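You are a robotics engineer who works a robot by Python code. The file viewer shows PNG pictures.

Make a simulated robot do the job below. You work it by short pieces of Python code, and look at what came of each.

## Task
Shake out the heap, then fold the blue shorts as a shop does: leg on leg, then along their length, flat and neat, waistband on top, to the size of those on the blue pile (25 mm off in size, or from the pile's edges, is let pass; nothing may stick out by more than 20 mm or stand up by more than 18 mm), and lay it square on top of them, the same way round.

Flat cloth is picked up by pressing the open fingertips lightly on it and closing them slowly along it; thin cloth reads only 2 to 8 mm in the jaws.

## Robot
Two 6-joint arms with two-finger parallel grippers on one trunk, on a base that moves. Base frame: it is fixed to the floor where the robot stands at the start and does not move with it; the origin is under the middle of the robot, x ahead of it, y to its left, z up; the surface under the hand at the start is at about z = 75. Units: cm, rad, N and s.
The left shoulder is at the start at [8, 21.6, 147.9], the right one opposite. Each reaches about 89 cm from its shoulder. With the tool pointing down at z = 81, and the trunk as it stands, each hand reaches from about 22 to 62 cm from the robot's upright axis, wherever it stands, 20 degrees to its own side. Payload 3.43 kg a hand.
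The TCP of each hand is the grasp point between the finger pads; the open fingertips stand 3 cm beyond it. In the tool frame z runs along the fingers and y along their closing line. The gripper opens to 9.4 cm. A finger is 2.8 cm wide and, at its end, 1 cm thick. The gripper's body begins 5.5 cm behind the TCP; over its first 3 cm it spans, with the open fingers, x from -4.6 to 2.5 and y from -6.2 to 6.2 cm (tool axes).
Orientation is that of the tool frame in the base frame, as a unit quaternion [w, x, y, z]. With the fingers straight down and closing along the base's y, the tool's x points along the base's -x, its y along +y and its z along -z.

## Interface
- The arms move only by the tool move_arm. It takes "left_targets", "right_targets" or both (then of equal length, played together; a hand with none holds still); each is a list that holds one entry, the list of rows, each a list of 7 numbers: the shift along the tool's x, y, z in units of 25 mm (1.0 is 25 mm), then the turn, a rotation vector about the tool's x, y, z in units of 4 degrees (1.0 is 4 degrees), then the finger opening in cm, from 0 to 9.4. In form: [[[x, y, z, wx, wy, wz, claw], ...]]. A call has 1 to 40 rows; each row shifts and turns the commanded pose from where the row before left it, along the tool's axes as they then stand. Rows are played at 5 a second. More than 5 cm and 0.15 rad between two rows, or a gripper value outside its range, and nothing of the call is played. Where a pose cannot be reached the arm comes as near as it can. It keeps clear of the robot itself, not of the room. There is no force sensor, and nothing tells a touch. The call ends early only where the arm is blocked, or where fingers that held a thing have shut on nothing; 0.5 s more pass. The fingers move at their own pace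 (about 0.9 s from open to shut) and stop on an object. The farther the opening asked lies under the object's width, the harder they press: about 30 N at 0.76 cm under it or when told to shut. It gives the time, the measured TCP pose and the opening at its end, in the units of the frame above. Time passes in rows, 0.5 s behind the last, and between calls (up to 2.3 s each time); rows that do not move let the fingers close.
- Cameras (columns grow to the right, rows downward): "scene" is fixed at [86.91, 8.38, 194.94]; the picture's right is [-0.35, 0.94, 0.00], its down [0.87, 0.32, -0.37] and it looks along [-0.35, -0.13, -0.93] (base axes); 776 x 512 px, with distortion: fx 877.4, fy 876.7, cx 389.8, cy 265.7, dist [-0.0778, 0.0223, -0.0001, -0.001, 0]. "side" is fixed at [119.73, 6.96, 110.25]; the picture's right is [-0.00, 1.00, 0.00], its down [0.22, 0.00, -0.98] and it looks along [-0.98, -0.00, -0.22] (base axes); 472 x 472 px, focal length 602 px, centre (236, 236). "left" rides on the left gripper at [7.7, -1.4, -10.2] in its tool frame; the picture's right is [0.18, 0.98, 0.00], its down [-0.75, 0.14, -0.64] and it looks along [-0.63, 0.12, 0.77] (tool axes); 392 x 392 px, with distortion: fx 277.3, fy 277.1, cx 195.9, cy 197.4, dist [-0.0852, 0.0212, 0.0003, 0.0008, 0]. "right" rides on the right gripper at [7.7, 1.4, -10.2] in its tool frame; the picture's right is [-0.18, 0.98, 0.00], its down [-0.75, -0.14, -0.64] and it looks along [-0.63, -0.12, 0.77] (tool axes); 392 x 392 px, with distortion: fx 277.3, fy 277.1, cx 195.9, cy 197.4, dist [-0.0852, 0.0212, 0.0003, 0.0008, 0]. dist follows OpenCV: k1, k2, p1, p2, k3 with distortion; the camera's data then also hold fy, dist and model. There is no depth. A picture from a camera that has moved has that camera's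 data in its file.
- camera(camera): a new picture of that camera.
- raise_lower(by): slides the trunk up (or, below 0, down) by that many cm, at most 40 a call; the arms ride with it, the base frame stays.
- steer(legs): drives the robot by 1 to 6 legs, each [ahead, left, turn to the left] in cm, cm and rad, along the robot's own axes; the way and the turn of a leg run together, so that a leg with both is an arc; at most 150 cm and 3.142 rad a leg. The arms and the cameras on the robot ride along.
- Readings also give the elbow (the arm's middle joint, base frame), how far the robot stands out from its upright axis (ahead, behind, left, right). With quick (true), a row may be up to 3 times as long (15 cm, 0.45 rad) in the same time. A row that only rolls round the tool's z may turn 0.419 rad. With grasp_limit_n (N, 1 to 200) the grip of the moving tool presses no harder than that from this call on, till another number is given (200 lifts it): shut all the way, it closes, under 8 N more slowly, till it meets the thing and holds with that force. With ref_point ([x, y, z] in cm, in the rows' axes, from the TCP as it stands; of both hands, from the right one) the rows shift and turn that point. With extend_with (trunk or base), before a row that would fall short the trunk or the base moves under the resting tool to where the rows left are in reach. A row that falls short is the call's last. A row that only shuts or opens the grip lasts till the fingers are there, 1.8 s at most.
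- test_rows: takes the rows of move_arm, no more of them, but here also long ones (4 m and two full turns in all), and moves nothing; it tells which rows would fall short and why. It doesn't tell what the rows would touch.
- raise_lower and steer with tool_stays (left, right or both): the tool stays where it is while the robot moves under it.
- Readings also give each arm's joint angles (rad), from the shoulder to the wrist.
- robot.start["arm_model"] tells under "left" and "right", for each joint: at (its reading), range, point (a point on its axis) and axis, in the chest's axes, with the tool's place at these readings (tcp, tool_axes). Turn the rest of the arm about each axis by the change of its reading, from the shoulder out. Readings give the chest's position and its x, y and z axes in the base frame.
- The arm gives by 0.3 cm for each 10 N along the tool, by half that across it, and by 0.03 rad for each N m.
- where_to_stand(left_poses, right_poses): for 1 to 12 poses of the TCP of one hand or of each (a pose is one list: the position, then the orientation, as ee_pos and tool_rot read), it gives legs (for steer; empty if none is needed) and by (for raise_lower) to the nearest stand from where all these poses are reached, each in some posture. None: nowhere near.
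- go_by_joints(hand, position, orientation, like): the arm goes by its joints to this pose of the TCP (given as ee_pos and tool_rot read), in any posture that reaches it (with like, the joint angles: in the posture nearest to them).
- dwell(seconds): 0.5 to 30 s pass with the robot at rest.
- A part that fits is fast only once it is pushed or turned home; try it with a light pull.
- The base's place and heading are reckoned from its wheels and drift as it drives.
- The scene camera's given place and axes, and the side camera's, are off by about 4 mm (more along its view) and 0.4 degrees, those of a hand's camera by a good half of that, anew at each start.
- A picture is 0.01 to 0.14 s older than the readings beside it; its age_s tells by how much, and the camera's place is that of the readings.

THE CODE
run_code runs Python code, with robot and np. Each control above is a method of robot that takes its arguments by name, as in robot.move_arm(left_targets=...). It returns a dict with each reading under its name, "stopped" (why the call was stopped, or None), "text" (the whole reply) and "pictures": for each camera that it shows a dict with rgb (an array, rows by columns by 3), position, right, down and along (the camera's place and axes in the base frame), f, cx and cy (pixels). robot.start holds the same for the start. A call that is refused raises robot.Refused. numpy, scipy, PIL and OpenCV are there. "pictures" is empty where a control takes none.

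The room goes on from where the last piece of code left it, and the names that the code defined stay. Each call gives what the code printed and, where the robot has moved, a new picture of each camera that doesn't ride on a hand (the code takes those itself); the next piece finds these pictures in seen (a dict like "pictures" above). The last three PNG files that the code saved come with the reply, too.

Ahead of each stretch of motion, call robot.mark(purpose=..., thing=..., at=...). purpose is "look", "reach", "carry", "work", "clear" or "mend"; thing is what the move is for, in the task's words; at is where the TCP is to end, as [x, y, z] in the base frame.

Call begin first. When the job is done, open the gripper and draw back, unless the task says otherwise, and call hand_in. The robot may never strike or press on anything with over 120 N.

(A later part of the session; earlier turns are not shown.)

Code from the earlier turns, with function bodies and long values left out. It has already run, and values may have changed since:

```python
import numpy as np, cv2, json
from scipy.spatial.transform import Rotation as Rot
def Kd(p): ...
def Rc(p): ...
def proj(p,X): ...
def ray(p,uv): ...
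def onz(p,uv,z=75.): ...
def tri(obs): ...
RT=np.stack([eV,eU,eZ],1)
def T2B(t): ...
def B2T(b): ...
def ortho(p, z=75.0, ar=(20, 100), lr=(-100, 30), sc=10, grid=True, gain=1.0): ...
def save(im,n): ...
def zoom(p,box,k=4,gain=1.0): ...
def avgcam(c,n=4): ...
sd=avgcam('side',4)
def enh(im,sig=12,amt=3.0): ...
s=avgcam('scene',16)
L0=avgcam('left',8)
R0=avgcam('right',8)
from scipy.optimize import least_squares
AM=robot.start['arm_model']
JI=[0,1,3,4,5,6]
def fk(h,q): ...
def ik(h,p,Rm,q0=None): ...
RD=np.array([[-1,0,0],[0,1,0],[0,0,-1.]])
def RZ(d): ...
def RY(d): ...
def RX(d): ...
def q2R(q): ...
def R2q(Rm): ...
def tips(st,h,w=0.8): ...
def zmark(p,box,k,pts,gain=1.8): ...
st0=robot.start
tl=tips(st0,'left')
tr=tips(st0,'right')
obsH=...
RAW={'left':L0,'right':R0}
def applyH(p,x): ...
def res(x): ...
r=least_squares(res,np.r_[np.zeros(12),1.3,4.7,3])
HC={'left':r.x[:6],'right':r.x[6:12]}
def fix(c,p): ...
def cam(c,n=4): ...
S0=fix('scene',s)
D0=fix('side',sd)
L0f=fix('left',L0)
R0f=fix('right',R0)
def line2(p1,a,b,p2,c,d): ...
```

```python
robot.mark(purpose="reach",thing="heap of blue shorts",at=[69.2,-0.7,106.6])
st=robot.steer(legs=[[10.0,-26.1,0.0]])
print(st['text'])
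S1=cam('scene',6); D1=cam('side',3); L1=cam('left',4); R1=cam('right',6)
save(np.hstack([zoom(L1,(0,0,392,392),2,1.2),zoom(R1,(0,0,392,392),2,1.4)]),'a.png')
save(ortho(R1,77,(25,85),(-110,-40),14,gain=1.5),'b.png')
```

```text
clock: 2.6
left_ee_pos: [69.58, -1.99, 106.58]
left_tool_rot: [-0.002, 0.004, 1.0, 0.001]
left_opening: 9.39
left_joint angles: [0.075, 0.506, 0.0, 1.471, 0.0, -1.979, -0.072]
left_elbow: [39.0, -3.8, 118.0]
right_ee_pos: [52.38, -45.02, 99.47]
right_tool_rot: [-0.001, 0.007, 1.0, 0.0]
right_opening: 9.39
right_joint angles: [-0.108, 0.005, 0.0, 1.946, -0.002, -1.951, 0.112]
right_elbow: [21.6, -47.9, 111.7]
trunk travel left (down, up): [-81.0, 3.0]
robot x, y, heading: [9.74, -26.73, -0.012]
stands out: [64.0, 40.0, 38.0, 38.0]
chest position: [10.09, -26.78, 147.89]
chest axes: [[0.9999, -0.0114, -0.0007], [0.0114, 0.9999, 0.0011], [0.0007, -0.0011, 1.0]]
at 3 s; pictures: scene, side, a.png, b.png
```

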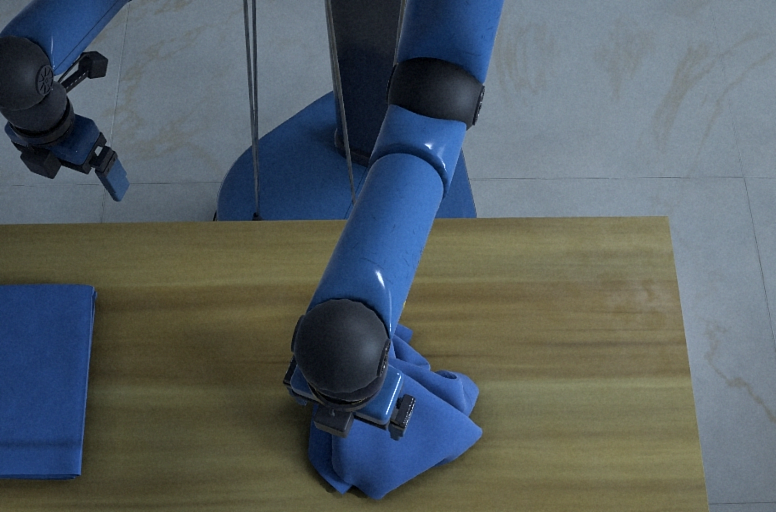

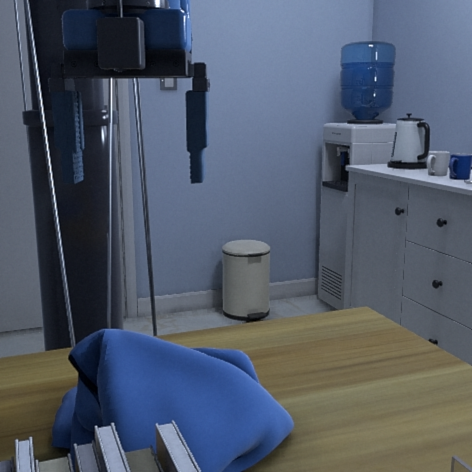

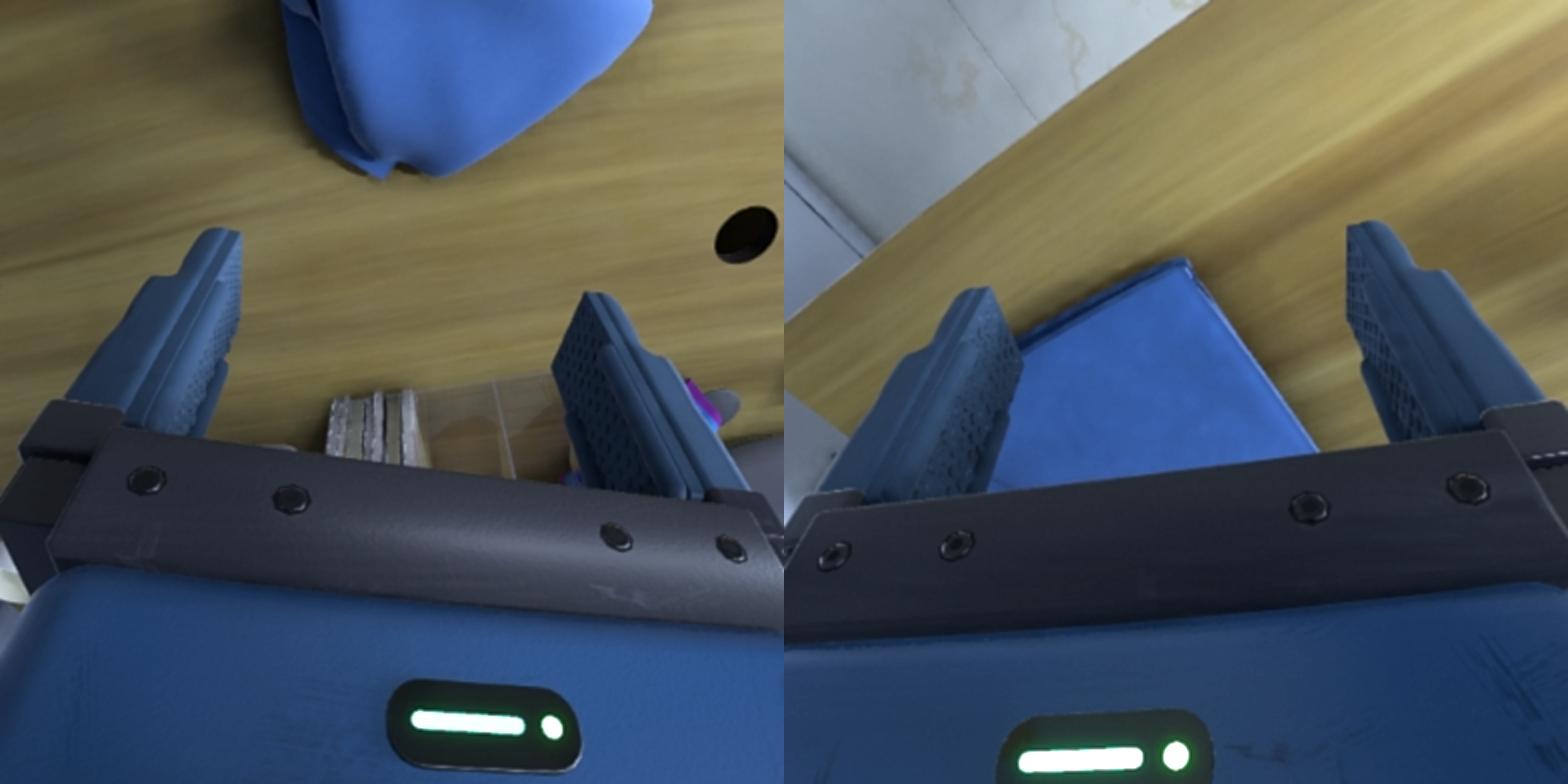

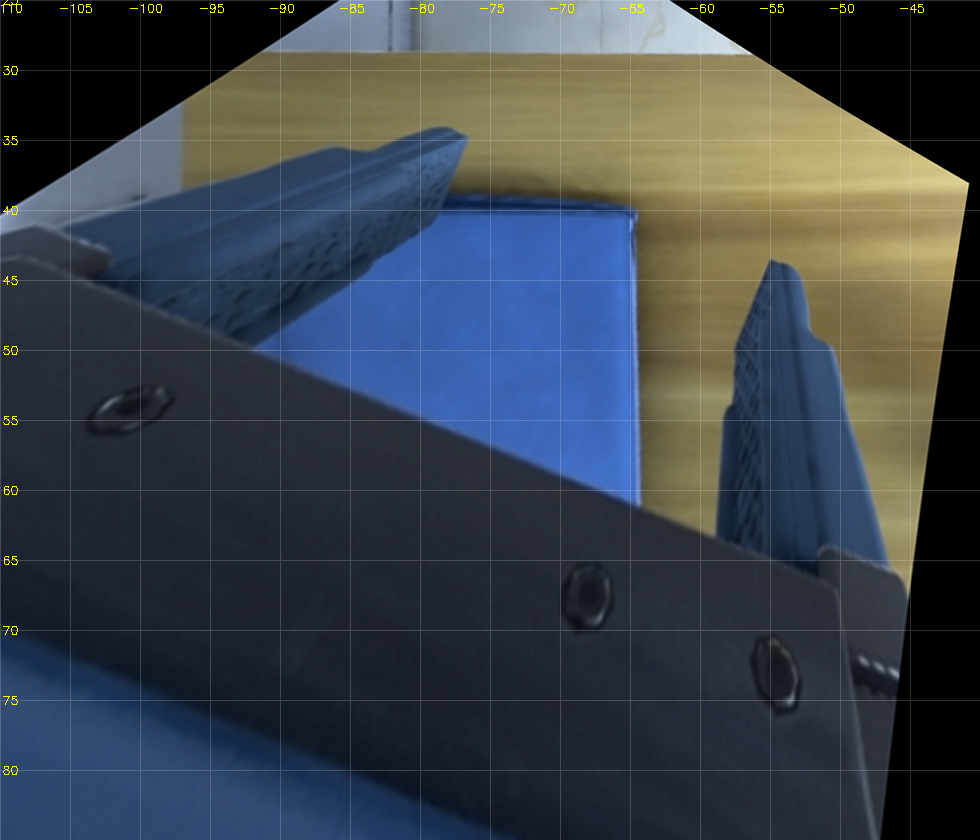

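```python
print(B2T(onz(L1,[[221,88.5]],75.5)),B2T(onz(L1,[[193,90]],75.3)),'hole',B2T(onz(L1,[[372.5,117]],75)),B2T(onz(L0f,[[200.5,144]],75)))
print('books',B2T(onz(L1,[[168,199],[205,194],[248,190]],75)))
print('edge',B2T(onz(R1,[[212,0],[0,163]],75)))
for h,p in(('left',D1),): 
    save(np.hstack([zmark(D1,(50,120,230,200),5,tips(st,'left',1.3)),zmark(S1,(40,140,160,220),5,tips(st,'right',1.3))]),'a.png')
save(np.hstack([zoom(R1,(170,115,230,175),12,1.6),zoom(S1,(60,275,120,335),12,1.8)]),'b.png')
save(zoom(S1,(30,440,110,490),14,2.0),'c.png')
```

```text
[[ 70.38 -24.71  75.5 ]] [[ 69.89 -28.84  75.3 ]] hole [[79.34 -0.85 75.  ]] [[79.46  0.03 75.  ]]
books [[ 90.07 -37.93  75.  ]
 [ 90.19 -30.52  75.  ]
 [ 90.77 -22.2   75.  ]]
edge [[ 29.01 -56.25  75.  ]
 [ 28.96 -93.72  75.  ]]
at 3 s; pictures: a.png, b.png, c.png
```

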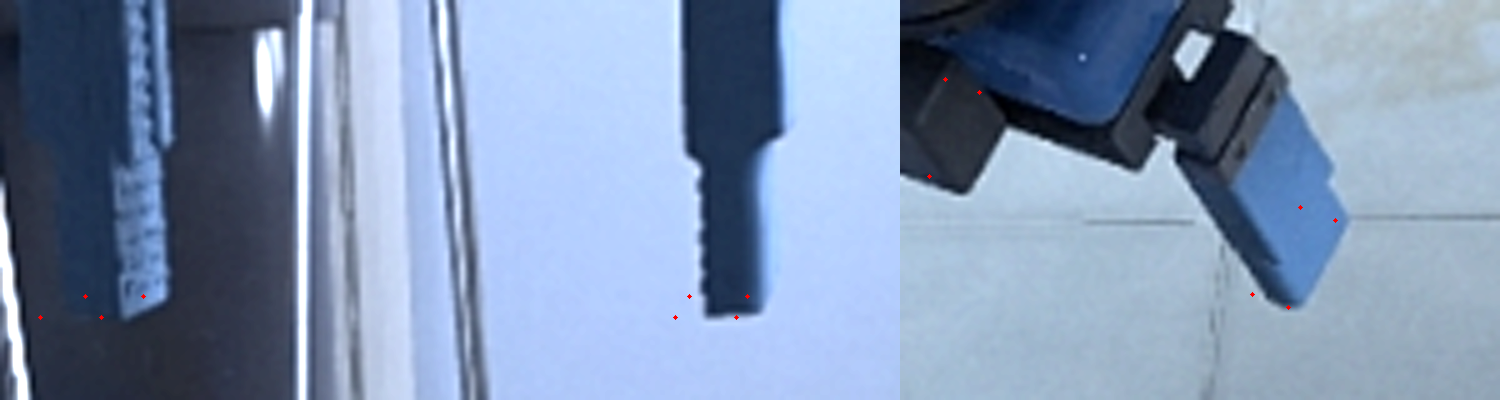

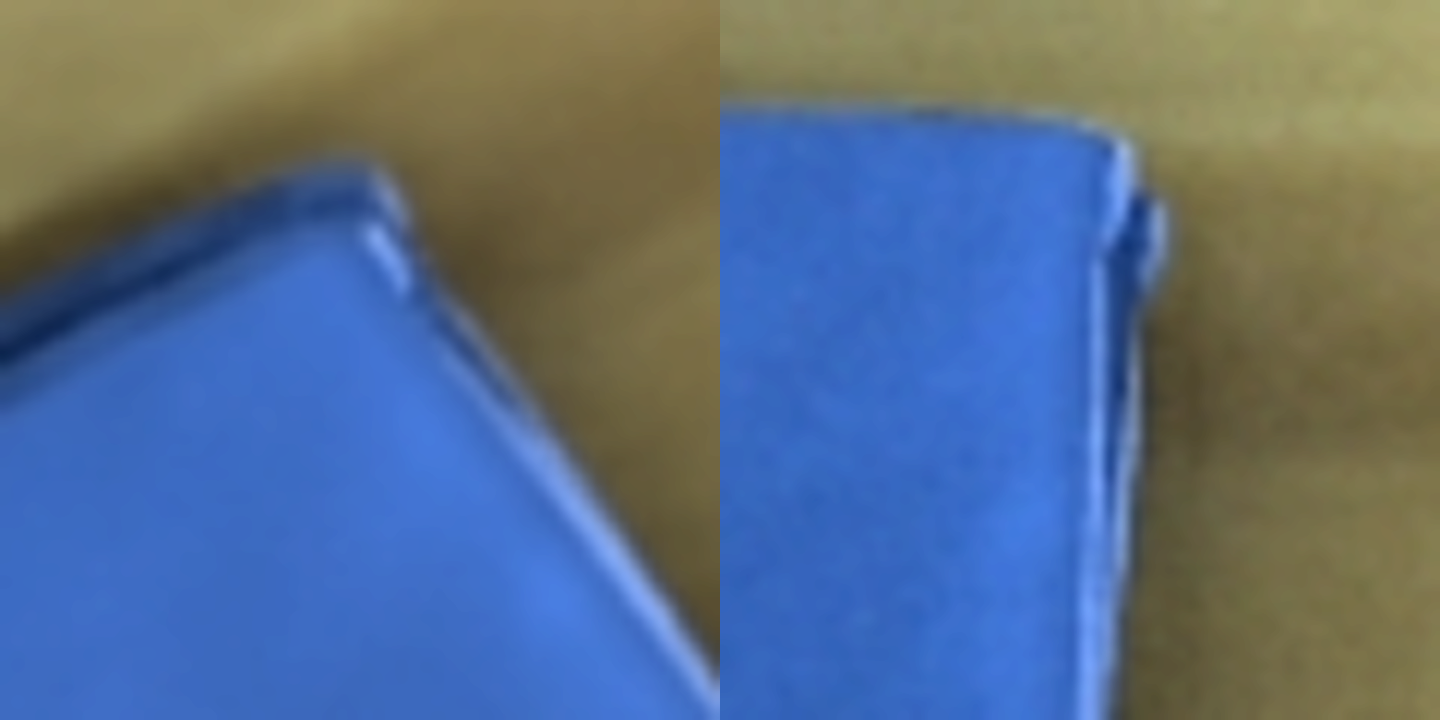

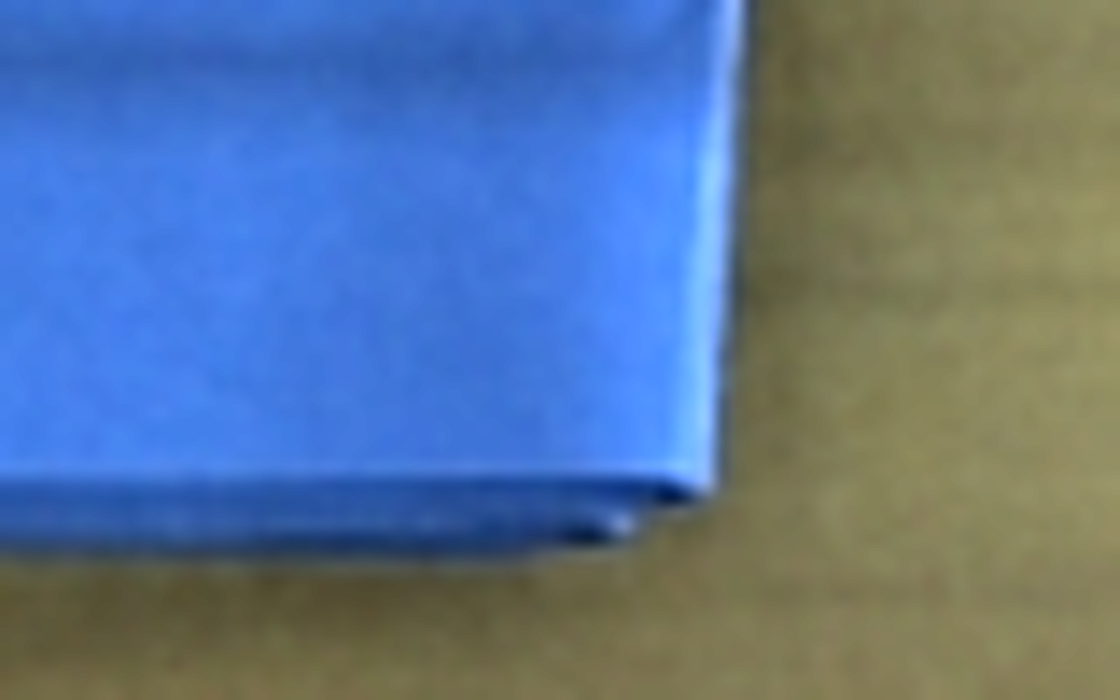

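```python
from scipy.interpolate import CubicSpline, PchipInterpolator
from scipy.spatial.transform import RotationSpline
# world(T) = told(T) shifted by DR (a,l) and turned by DRy about the robot
DR=np.array([0.0,0.6,0.0])
def W2B(t): return T2B(np.array(t,float)-DR)
def B2W(b): return B2T(b)+DR
def camw(c,n=4):
    p=cam(c,n)
    if c in('left','right'): p['position']=p['position']+T2B(DR)
    return p
def ORI(head,tilt=0,roll=0):
    # table-frame heading of the tilt, tilt from vertical, then yaw of the tool about its own axis (as seen from behind-above, CCW)
    return RT@RZ(head)@RY(-tilt)@RZ(roll)@RD
CMD={}
def sync(st,hs=('left','right'),o=True):
    for h in hs:
        CMD[h]=(np.array(st[h+'_ee_pos']),q2R(st[h+'_tool_rot']),min(9.4,st[h+'_opening']) if (o or h not in CMD) else CMD[h][2])
sync(st)
def ease(n,r=0.25):
    t=np.linspace(0,1,2001); v=np.minimum(1,np.minimum(t,1-t)/r) if r>0 else np.ones_like(t); v=0.25+0.75*v
    s=np.cumsum(v); s=(s-s[0])/(s[-1]-s[0]); return np.interp(np.arange(1,n+1)/n,t,s)
def traj(h,keys,n,ts=None,r=0.25,start=None):
    s0=start or CMD[h]
    ks=[s0]+[(W2B(k[0]),k[1],k[2]) for k in keys]
    Pp=np.array([k[0] for k in ks]); Rs=Rot.from_matrix(np.array([k[1] for k in ks])); O=np.array([k[2] for k in ks])
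    if ts is None:
        d=np.maximum(np.linalg.norm(np.diff(Pp,axis=0),axis=1),30*(Rs[1:]*Rs[:-1].inv()).magnitude())+1e-3
        ts=np.r_[0,np.cumsum(d)]/d.sum()
    else: ts=np.r_[0,ts]
    s=np.clip(ease(n,r),0,1)
    Pi=PchipInterpolator(ts,Pp@RT)(s)@RT.T
    from scipy.spatial.transform import Slerp
    Ri=Slerp(ts,Rs)(s).as_matrix(); Oi=np.interp(s,ts,O)
    return [(Pi[i],Ri[i],Oi[i]) for i in range(n)]
def torows(h,path):
    p,Rm,o=CMD[h]; rows=[]
    for q,Rq,oq in path:
        d=Rm.T@(q-p)/2.5; w=np.degrees(Rot.from_matrix(Rm.T@Rq).as_rotvec())/4
        rows.append([float(x) for x in (*d,*w,min(9.4,max(0,oq)))]); p,Rm=q,Rq
    return rows
def stats(rows):
    r=np.array(rows); return round(np.linalg.norm(r[:,:3],axis=1).max()*2.5,2),round(np.radians(np.linalg.norm(r[:,3:6],axis=1).max()*4),3)
def test(**paths):
    kw={h+'_targets':[torows(h,p)] for h,p in paths.items()}
    for k,v in kw.items(): print(k,len(v[0]),stats(v[0]))
    r=robot.test_rows(**kw); print(r['text'])
def show(st):
    for h in('left','right'):
        p=np.array(st[h+'_ee_pos']); Rm=q2R(st[h+'_tool_rot'])
        print(h,'W',B2W(p),'err',B2T(p-CMD[h][0]),'rot err %.1f'%np.degrees(Rot.from_matrix(Rm@CMD[h][1].T).magnitude()),'open',st[h+'_opening'],'q',st[h+'_joint angles'])
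    print('clock',st['clock'],'chest',B2W(st['chest position']),'stopped',st['stopped'])
def go(left=None,right=None,**kw2):
    global st
    paths={h:p for h,p in(('left',left),('right',right)) if p is not None}
    kw={h+'_targets':[torows(h,p)] for h,p in paths.items()}
    st=robot.move_arm(**kw,**kw2)
    for h,p in paths.items(): CMD[h]=p[-1]
    show(st)
    if st['stopped']: print(st['text'])
    return st
def mark(purpose,thing,w): robot.mark(purpose=purpose,thing=thing,at=[float(x) for x in W2B(w)])
def chestIK(h,path,st_=None,dz=0,q=None):
    s_=st_ or st; C=np.array(s_['chest axes']).T; c=np.array(s_['chest position'])+[0,0,dz]
    q=np.array(s_[h+'_joint angles']) if q is None else q; out=[]
    for p,Rm,o in path:
        q,e=ik(h,C.T@(p-c),C.T@Rm,q); out.append(np.r_[q[JI],e])
    return np.array(out)
X,e=tri([(S0,[384,318.5]),(R0f,[311,104])]); print('seam pt',B2T(X),e)
print('top edge',B2T(onz(S0,[[409,342]],76)),B2T(onz(R0f,[[334,127]],76)))
pr=traj('right',[([38,-38,99],ORI(-21),8),([46,-20.5,89],ORI(-21),6)],14)
pl=traj('left',[([55,-8,105],ORI(-25,10),9.4),([42,5,101],ORI(-35,30),9.4)],14)
test(left=pl,right=pr)
print(chestIK('right',pr)[[0,6,13]]);print(chestIK('left',pl)[[0,6,13]])
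```

```text
seam pt [ 45.32 -22.5   76.26] [0.2, 0.2]
top edge [[ 48.8  -19.22  76.  ]] [[ 50.1  -20.55  76.  ]]
left_targets 14 (np.float64(3.46), np.float64(0.072))
right_targets 14 (np.float64(4.0), np.float64(0.002))
every row is in reach
[[-0.15  0.    1.95 -0.   -1.95  0.15  0.  ]
 [-0.69  0.16  1.75 -0.   -1.9   0.68  0.  ]
 [-0.96  0.73  0.5  -0.   -1.23  0.94  0.  ]]
[[ 0.1   0.48  1.51  0.   -1.98 -0.1   0.  ]
 [ 0.48  0.12  1.98  0.09 -1.96 -0.49  0.  ]
 [ 1.25 -0.17  2.09  0.54 -1.82 -1.32  0.  ]]
at 3 s; pictures: scene, side
```

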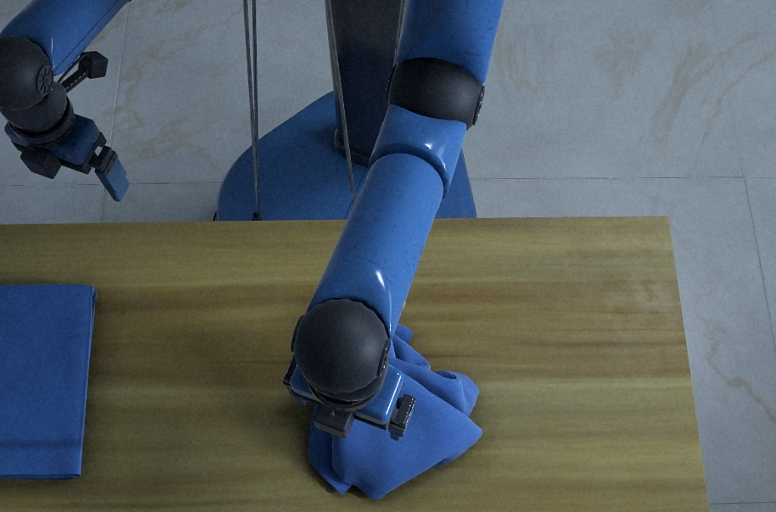

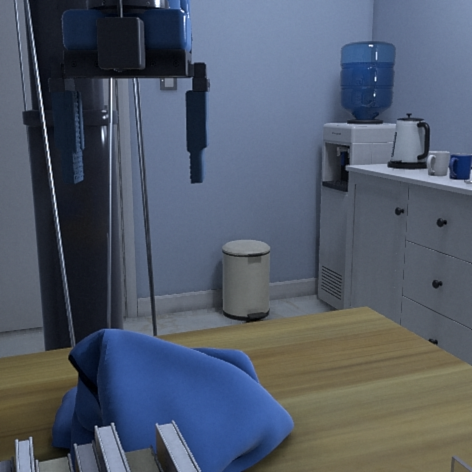

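```python
mark("reach","waistband corner of the blue shorts",[46,-20,88])
st=robot.raise_lower(by=-10); sync(st); show(st)
pr=traj('right',[([37,-38,90.5],ORI(-22),8),([46,-20,88],ORI(-24),6)],14)
pl=traj('left',[([55,-8,98],ORI(-25,10),9.4),([42,5,95],ORI(-35,30),9.4)],14)
go(left=pl,right=pr)
R2=camw('right',6); L2=camw('left',3); D2=camw('side',3)
save(zoom(R2,(0,0,392,260),4,1.4),'a.png')
```

```text
left W [ 64.27 -26.04  96.65] err [0. 0. 0.] rot err 0.0 open 9.39 q [0.075, 0.506, 0.0, 1.47, 0.0, -1.977, -0.072]
right W [ 32.77 -60.05  89.61] err [0. 0. 0.] rot err 0.0 open 9.39 q [-0.108, 0.005, 0.0, 1.948, -0.002, -1.953, 0.112]
clock 4.3 chest [ -0.21 -27.81 137.93] stopped None
left W [ 62.52 -21.3   97.12] err [ 20.52 -26.3    2.12] rot err 30.1 open 9.39 q [0.162, 0.407, 0.0, 1.649, 0.01, -2.011, -0.169]
right W [ 33.4  -53.53  90.05] err [-12.6  -33.53   2.05] rot err 2.2 open 9.01 q [-0.3, -0.005, 0.0, 1.974, -0.002, -1.97, 0.302]
clock 5.6 chest [ -0.17 -27.89 137.92] stopped None
at 6 s; pictures: scene, side, a.png
```

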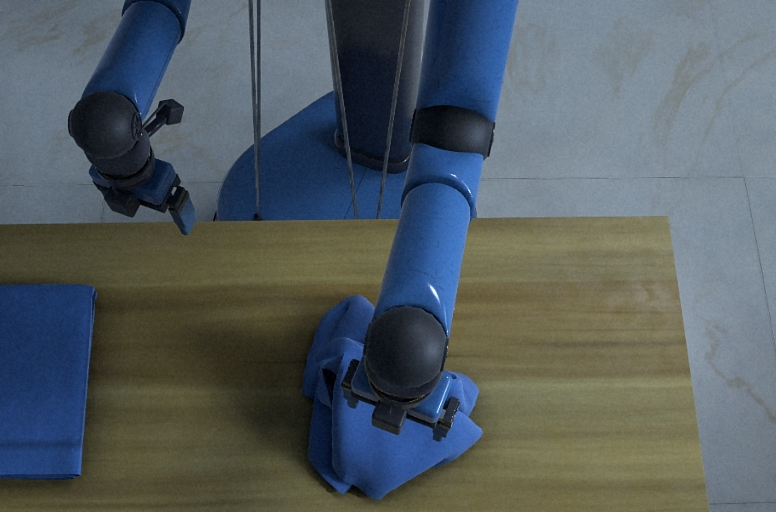

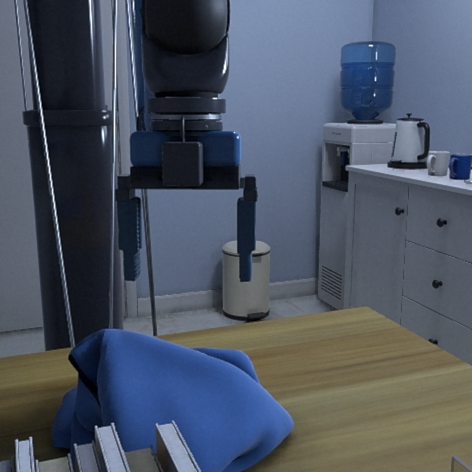

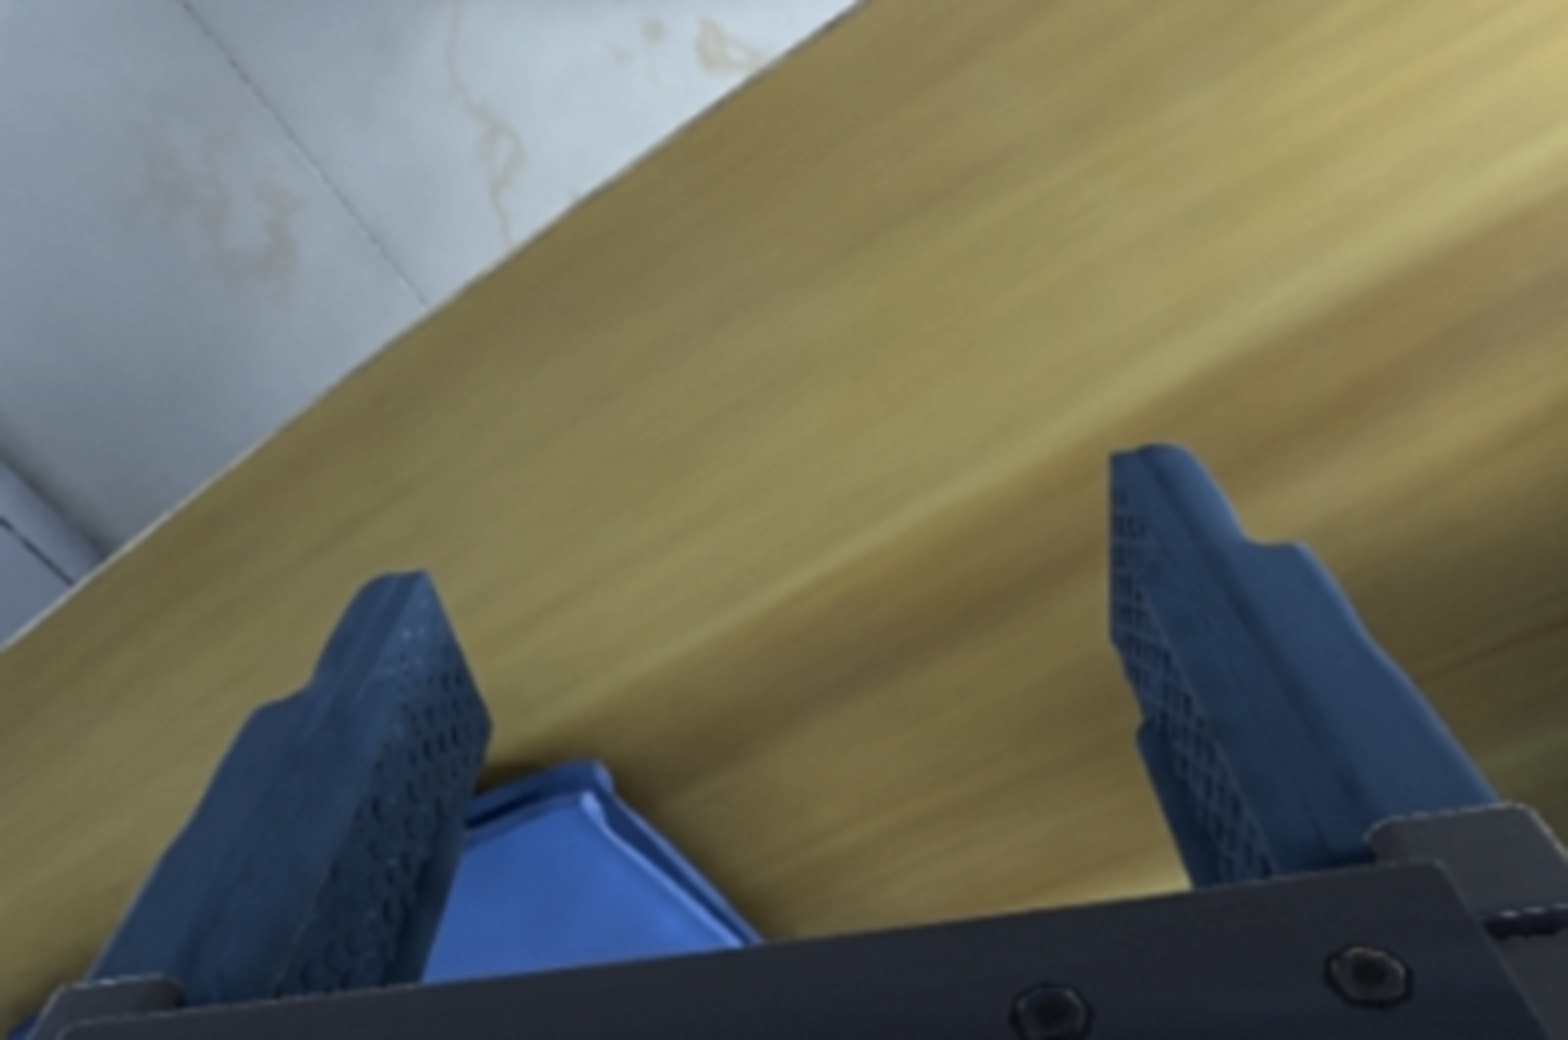

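```python
print(st['text'])
sync(st)
def go(left=None,right=None,force=False,**kw2):
    global st
    paths={h:p for h,p in(('left',left),('right',right)) if p is not None}
    kw={h+'_targets':[torows(h,p)] for h,p in paths.items()}
    if not force:
        t=robot.test_rows(**kw)['text']
        if 'every row is in reach' not in t:
            print(t); raise RuntimeError('not in reach')
    st=robot.move_arm(**kw,**kw2)
    for h,p in paths.items(): CMD[h]=p[-1]
    show(st)
    extra=[l for l in st['text'].split('\n') if not l.startswith(('clock','left_','right_','trunk tr','robot x','stands','chest'))]
    if extra or st['stopped']: print(extra)
    return st
pr=traj('right',[([37,-38,90],ORI(-22),8),([46,-20,88],ORI(-24),6)],12)
pl=traj('left',[([55,-8,96.5],ORI(-22,18),9.4),([42,5,94],ORI(-35,35),9.4)],12)
test(left=pl,right=pr)
print(chestIK('right',pr));print(chestIK('left',pl))
```

```text
clock: 5.6
left_ee_pos: [66.22, 1.96, 97.12]
left_tool_rot: [0.023, 0.011, 1.0, 0.0]
left_opening: 9.39
left_joint angles: [0.162, 0.407, 0.0, 1.649, 0.01, -2.011, -0.169]
left_elbow: [35.8, -2.4, 106.1]
left hand out of reach, approached as far as the arm can: row 3 (row 3: joint 5 at its end (1 is at the shoulder); short by 1.0 cm and 0.0 rad)
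right_ee_pos: [50.58, -38.57, 90.05]
right_tool_rot: [0.0, 0.007, 1.0, -0.001]
right_opening: 9.01
right_joint angles: [-0.3, -0.005, 0.0, 1.974, -0.002, -1.97, 0.302]
right_elbow: [21.1, -47.2, 101.7]
left joints allow a turn about the tool's z of: [2.793, -3.142]
right joints allow a turn about the tool's z of: [2.618, -3.316]
trunk travel left (down, up): [-71.0, 13.0]
robot x, y, heading: [9.73, -26.69, -0.011]
stands out: [60.0, 40.0, 38.0, 38.0]
chest position: [10.05, -26.66, 137.92]
chest axes: [[0.9999, -0.0112, -0.0005], [0.0112, 0.9999, 0.0005], [0.0005, -0.0005, 1.0]]
left_targets 12 (np.float64(3.5), np.float64(0.07))
right_targets 12 (np.float64(3.74), np.float64(0.006))
every row is in reach
[[-0.34 -0.    1.97 -0.   -1.97  0.34  0.  ]
 [-0.41  0.01  1.96 -0.   -1.97  0.41  0.  ]
 [-0.5   0.03  1.93 -0.   -1.96  0.5   0.  ]
 [-0.59  0.07  1.88 -0.   -1.96  0.6   0.  ]
 [-0.67  0.12  1.82 -0.   -1.94  0.68  0.  ]
 [-0.75  0.18  1.75 -0.   -1.92  0.76  0.  ]
 [-0.81  0.25  1.65 -0.   -1.89  0.82  0.  ]
 [-0.86  0.32  1.53 -0.   -1.85  0.88  0.  ]
 [-0.9   0.41  1.38 -0.   -1.79  0.93  0.  ]
 [-0.93  0.5   1.22 -0.   -1.72  0.97  0.  ]
 [-0.95  0.57  1.09 -0.   -1.66  0.99  0.  ]
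 [-0.96  0.62  1.   -0.   -1.62  1.    0.  ]]
[[ 0.19  0.37  1.7   0.01 -2.   -0.19  0.  ]
 [ 0.23  0.32  1.77  0.03 -1.99 -0.23  0.  ]
 [ 0.3   0.25  1.87  0.05 -1.97 -0.28  0.  ]
 [ 0.38  0.17  1.97  0.09 -1.93 -0.35  0.  ]
 [ 0.47  0.09  2.05  0.14 -1.89 -0.42  0.  ]
 [ 0.58  0.02  2.12  0.2  -1.85 -0.52  0.  ]
 [ 0.71 -0.04  2.16  0.29 -1.82 -0.66  0.  ]
 [ 0.85 -0.09  2.18  0.38 -1.81 -0.81  0.  ]
 [ 1.   -0.13  2.19  0.48 -1.81 -0.98  0.  ]
 [ 1.14 -0.15  2.17  0.56 -1.83 -1.13  0.  ]
 [ 1.24 -0.16  2.16  0.62 -1.86 -1.23  0.  ]
 [ 1.3  -0.16  2.14  0.65 -1.88 -1.3   0.  ]]
at 6 s; pictures: scene, side
```

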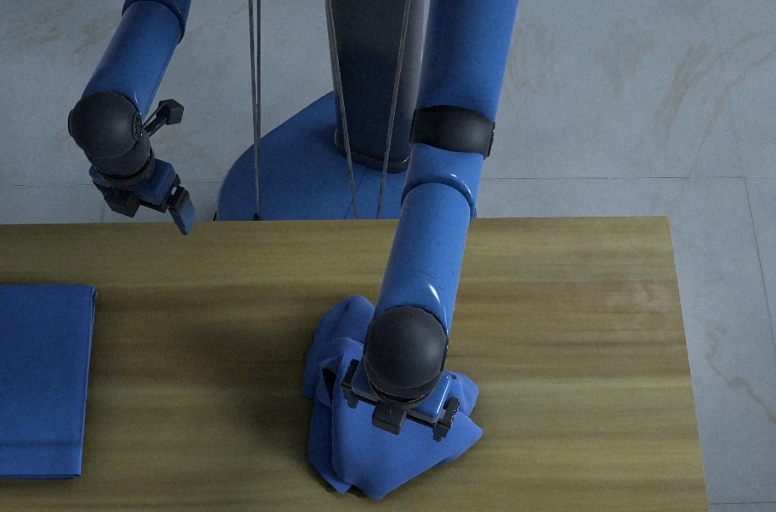

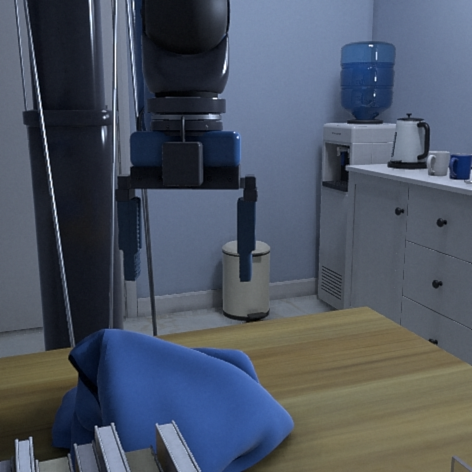

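```python
go(left=pl,right=pr)
R2=camw('right',6); L2=camw('left',3); D2=camw('side',3)
save(zoom(R2,(0,0,392,260),4,1.4),'a.png')
```

```text
left W [41.97  5.04 93.96] err [-0.03  0.04 -0.04] rot err 0.2 open 9.39 q [1.299, -0.166, 0.0, 2.143, 0.648, -1.878, -1.297]
right W [ 46.03 -19.96  88.13] err [0.03 0.04 0.13] rot err 0.1 open 6.0 q [-0.962, 0.621, 0.0, 1.005, -0.002, -1.625, 1.005]
clock 8.5 chest [ -0.2  -27.83 137.92] stopped None
["left joints allow a turn about the tool's z of: [1.571, -4.189]", "right joints allow a turn about the tool's z of: [1.92, -4.014]"]
at 9 s; pictures: scene, side, a.png
```

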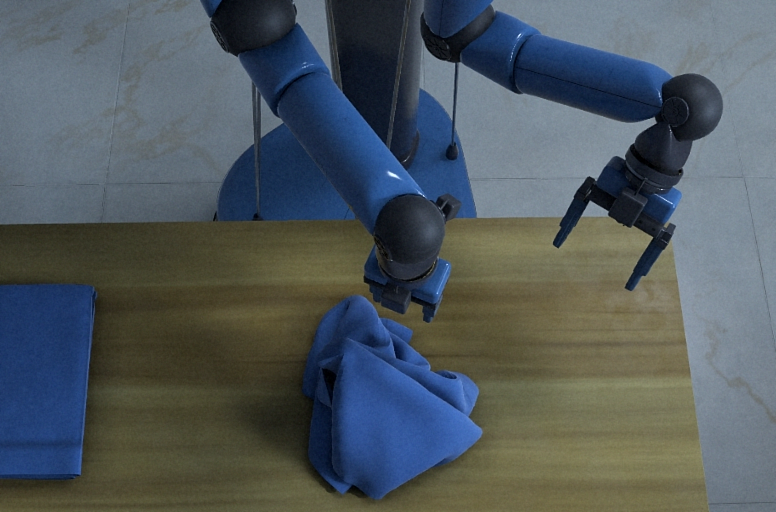

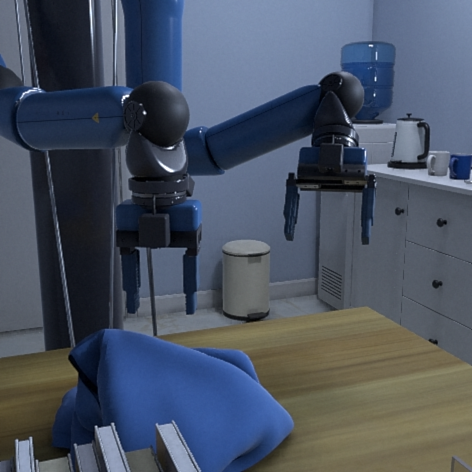

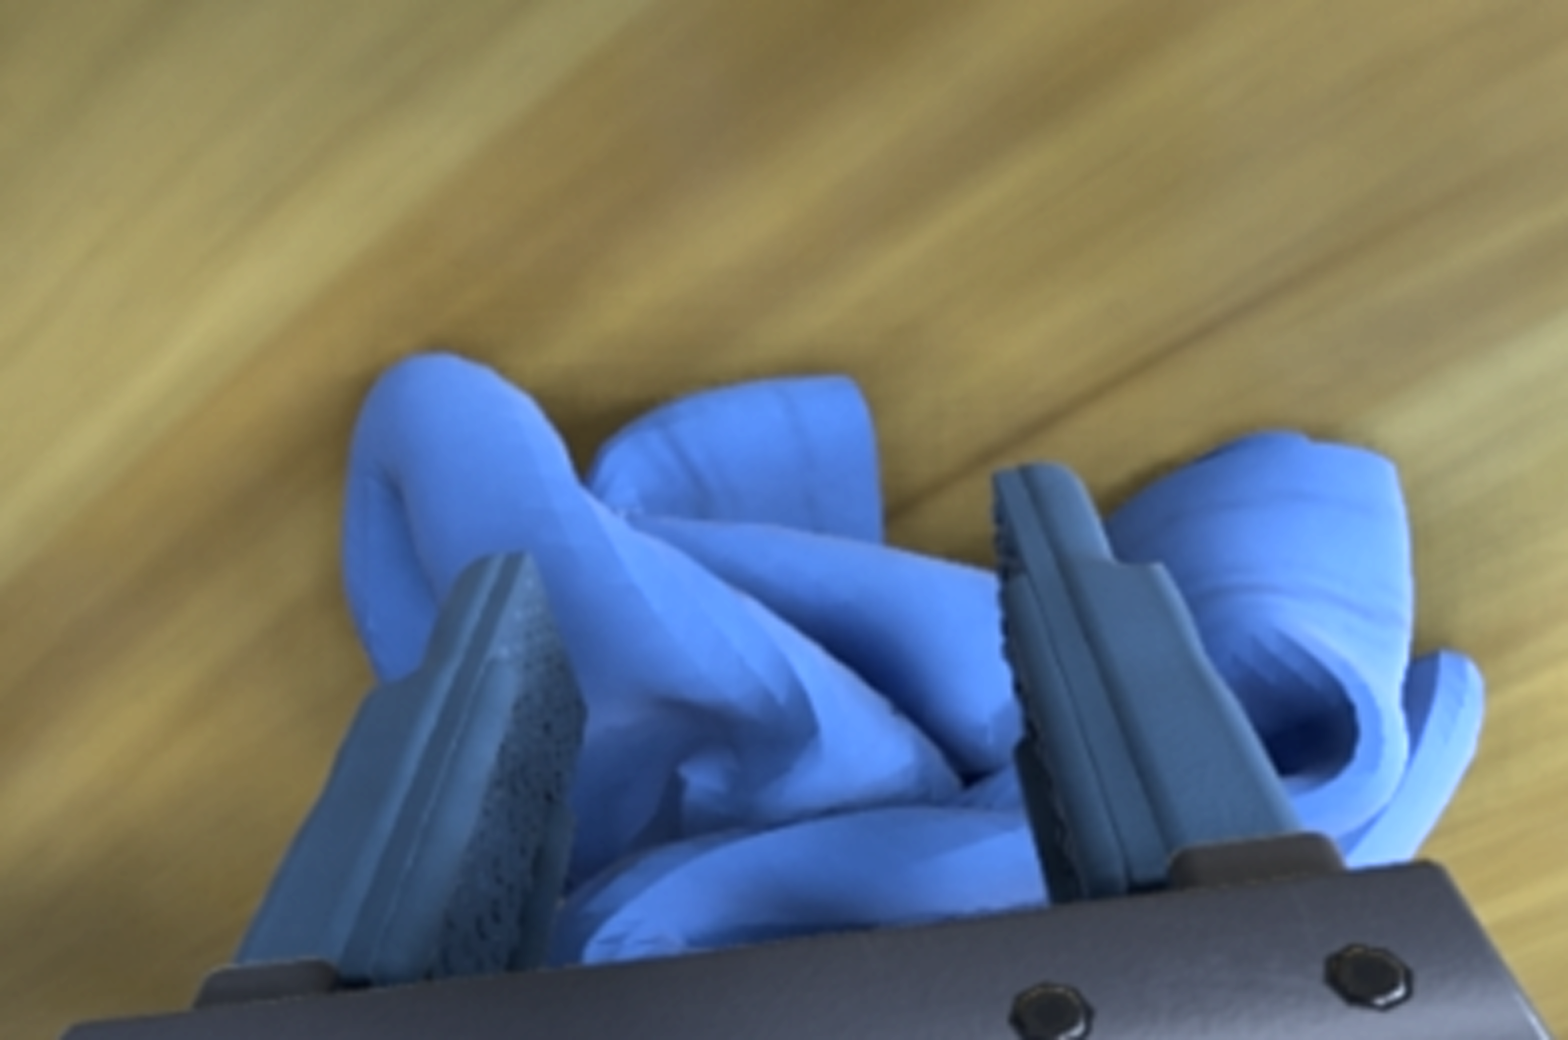

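```python
R2=camw('right',12); L2=camw('left',12); S2=cam('scene',12)
save(np.hstack([zoom(R2,(250,85,392,227),6,1.4),np.dstack([enh(zoom(R2,(250,85,392,227),6),20,3)]*3)]),'a.png')
save(zoom(L2,(0,0,392,260),4,1.4),'b.png')
save(np.hstack([zoom(S2,(370,305,500,435),6,1.7),np.dstack([enh(zoom(S2,(370,305,500,435),6),15,3)]*3)]),'c.png')
```

```text
at 9 s; pictures: a.png, b.png, c.png
```

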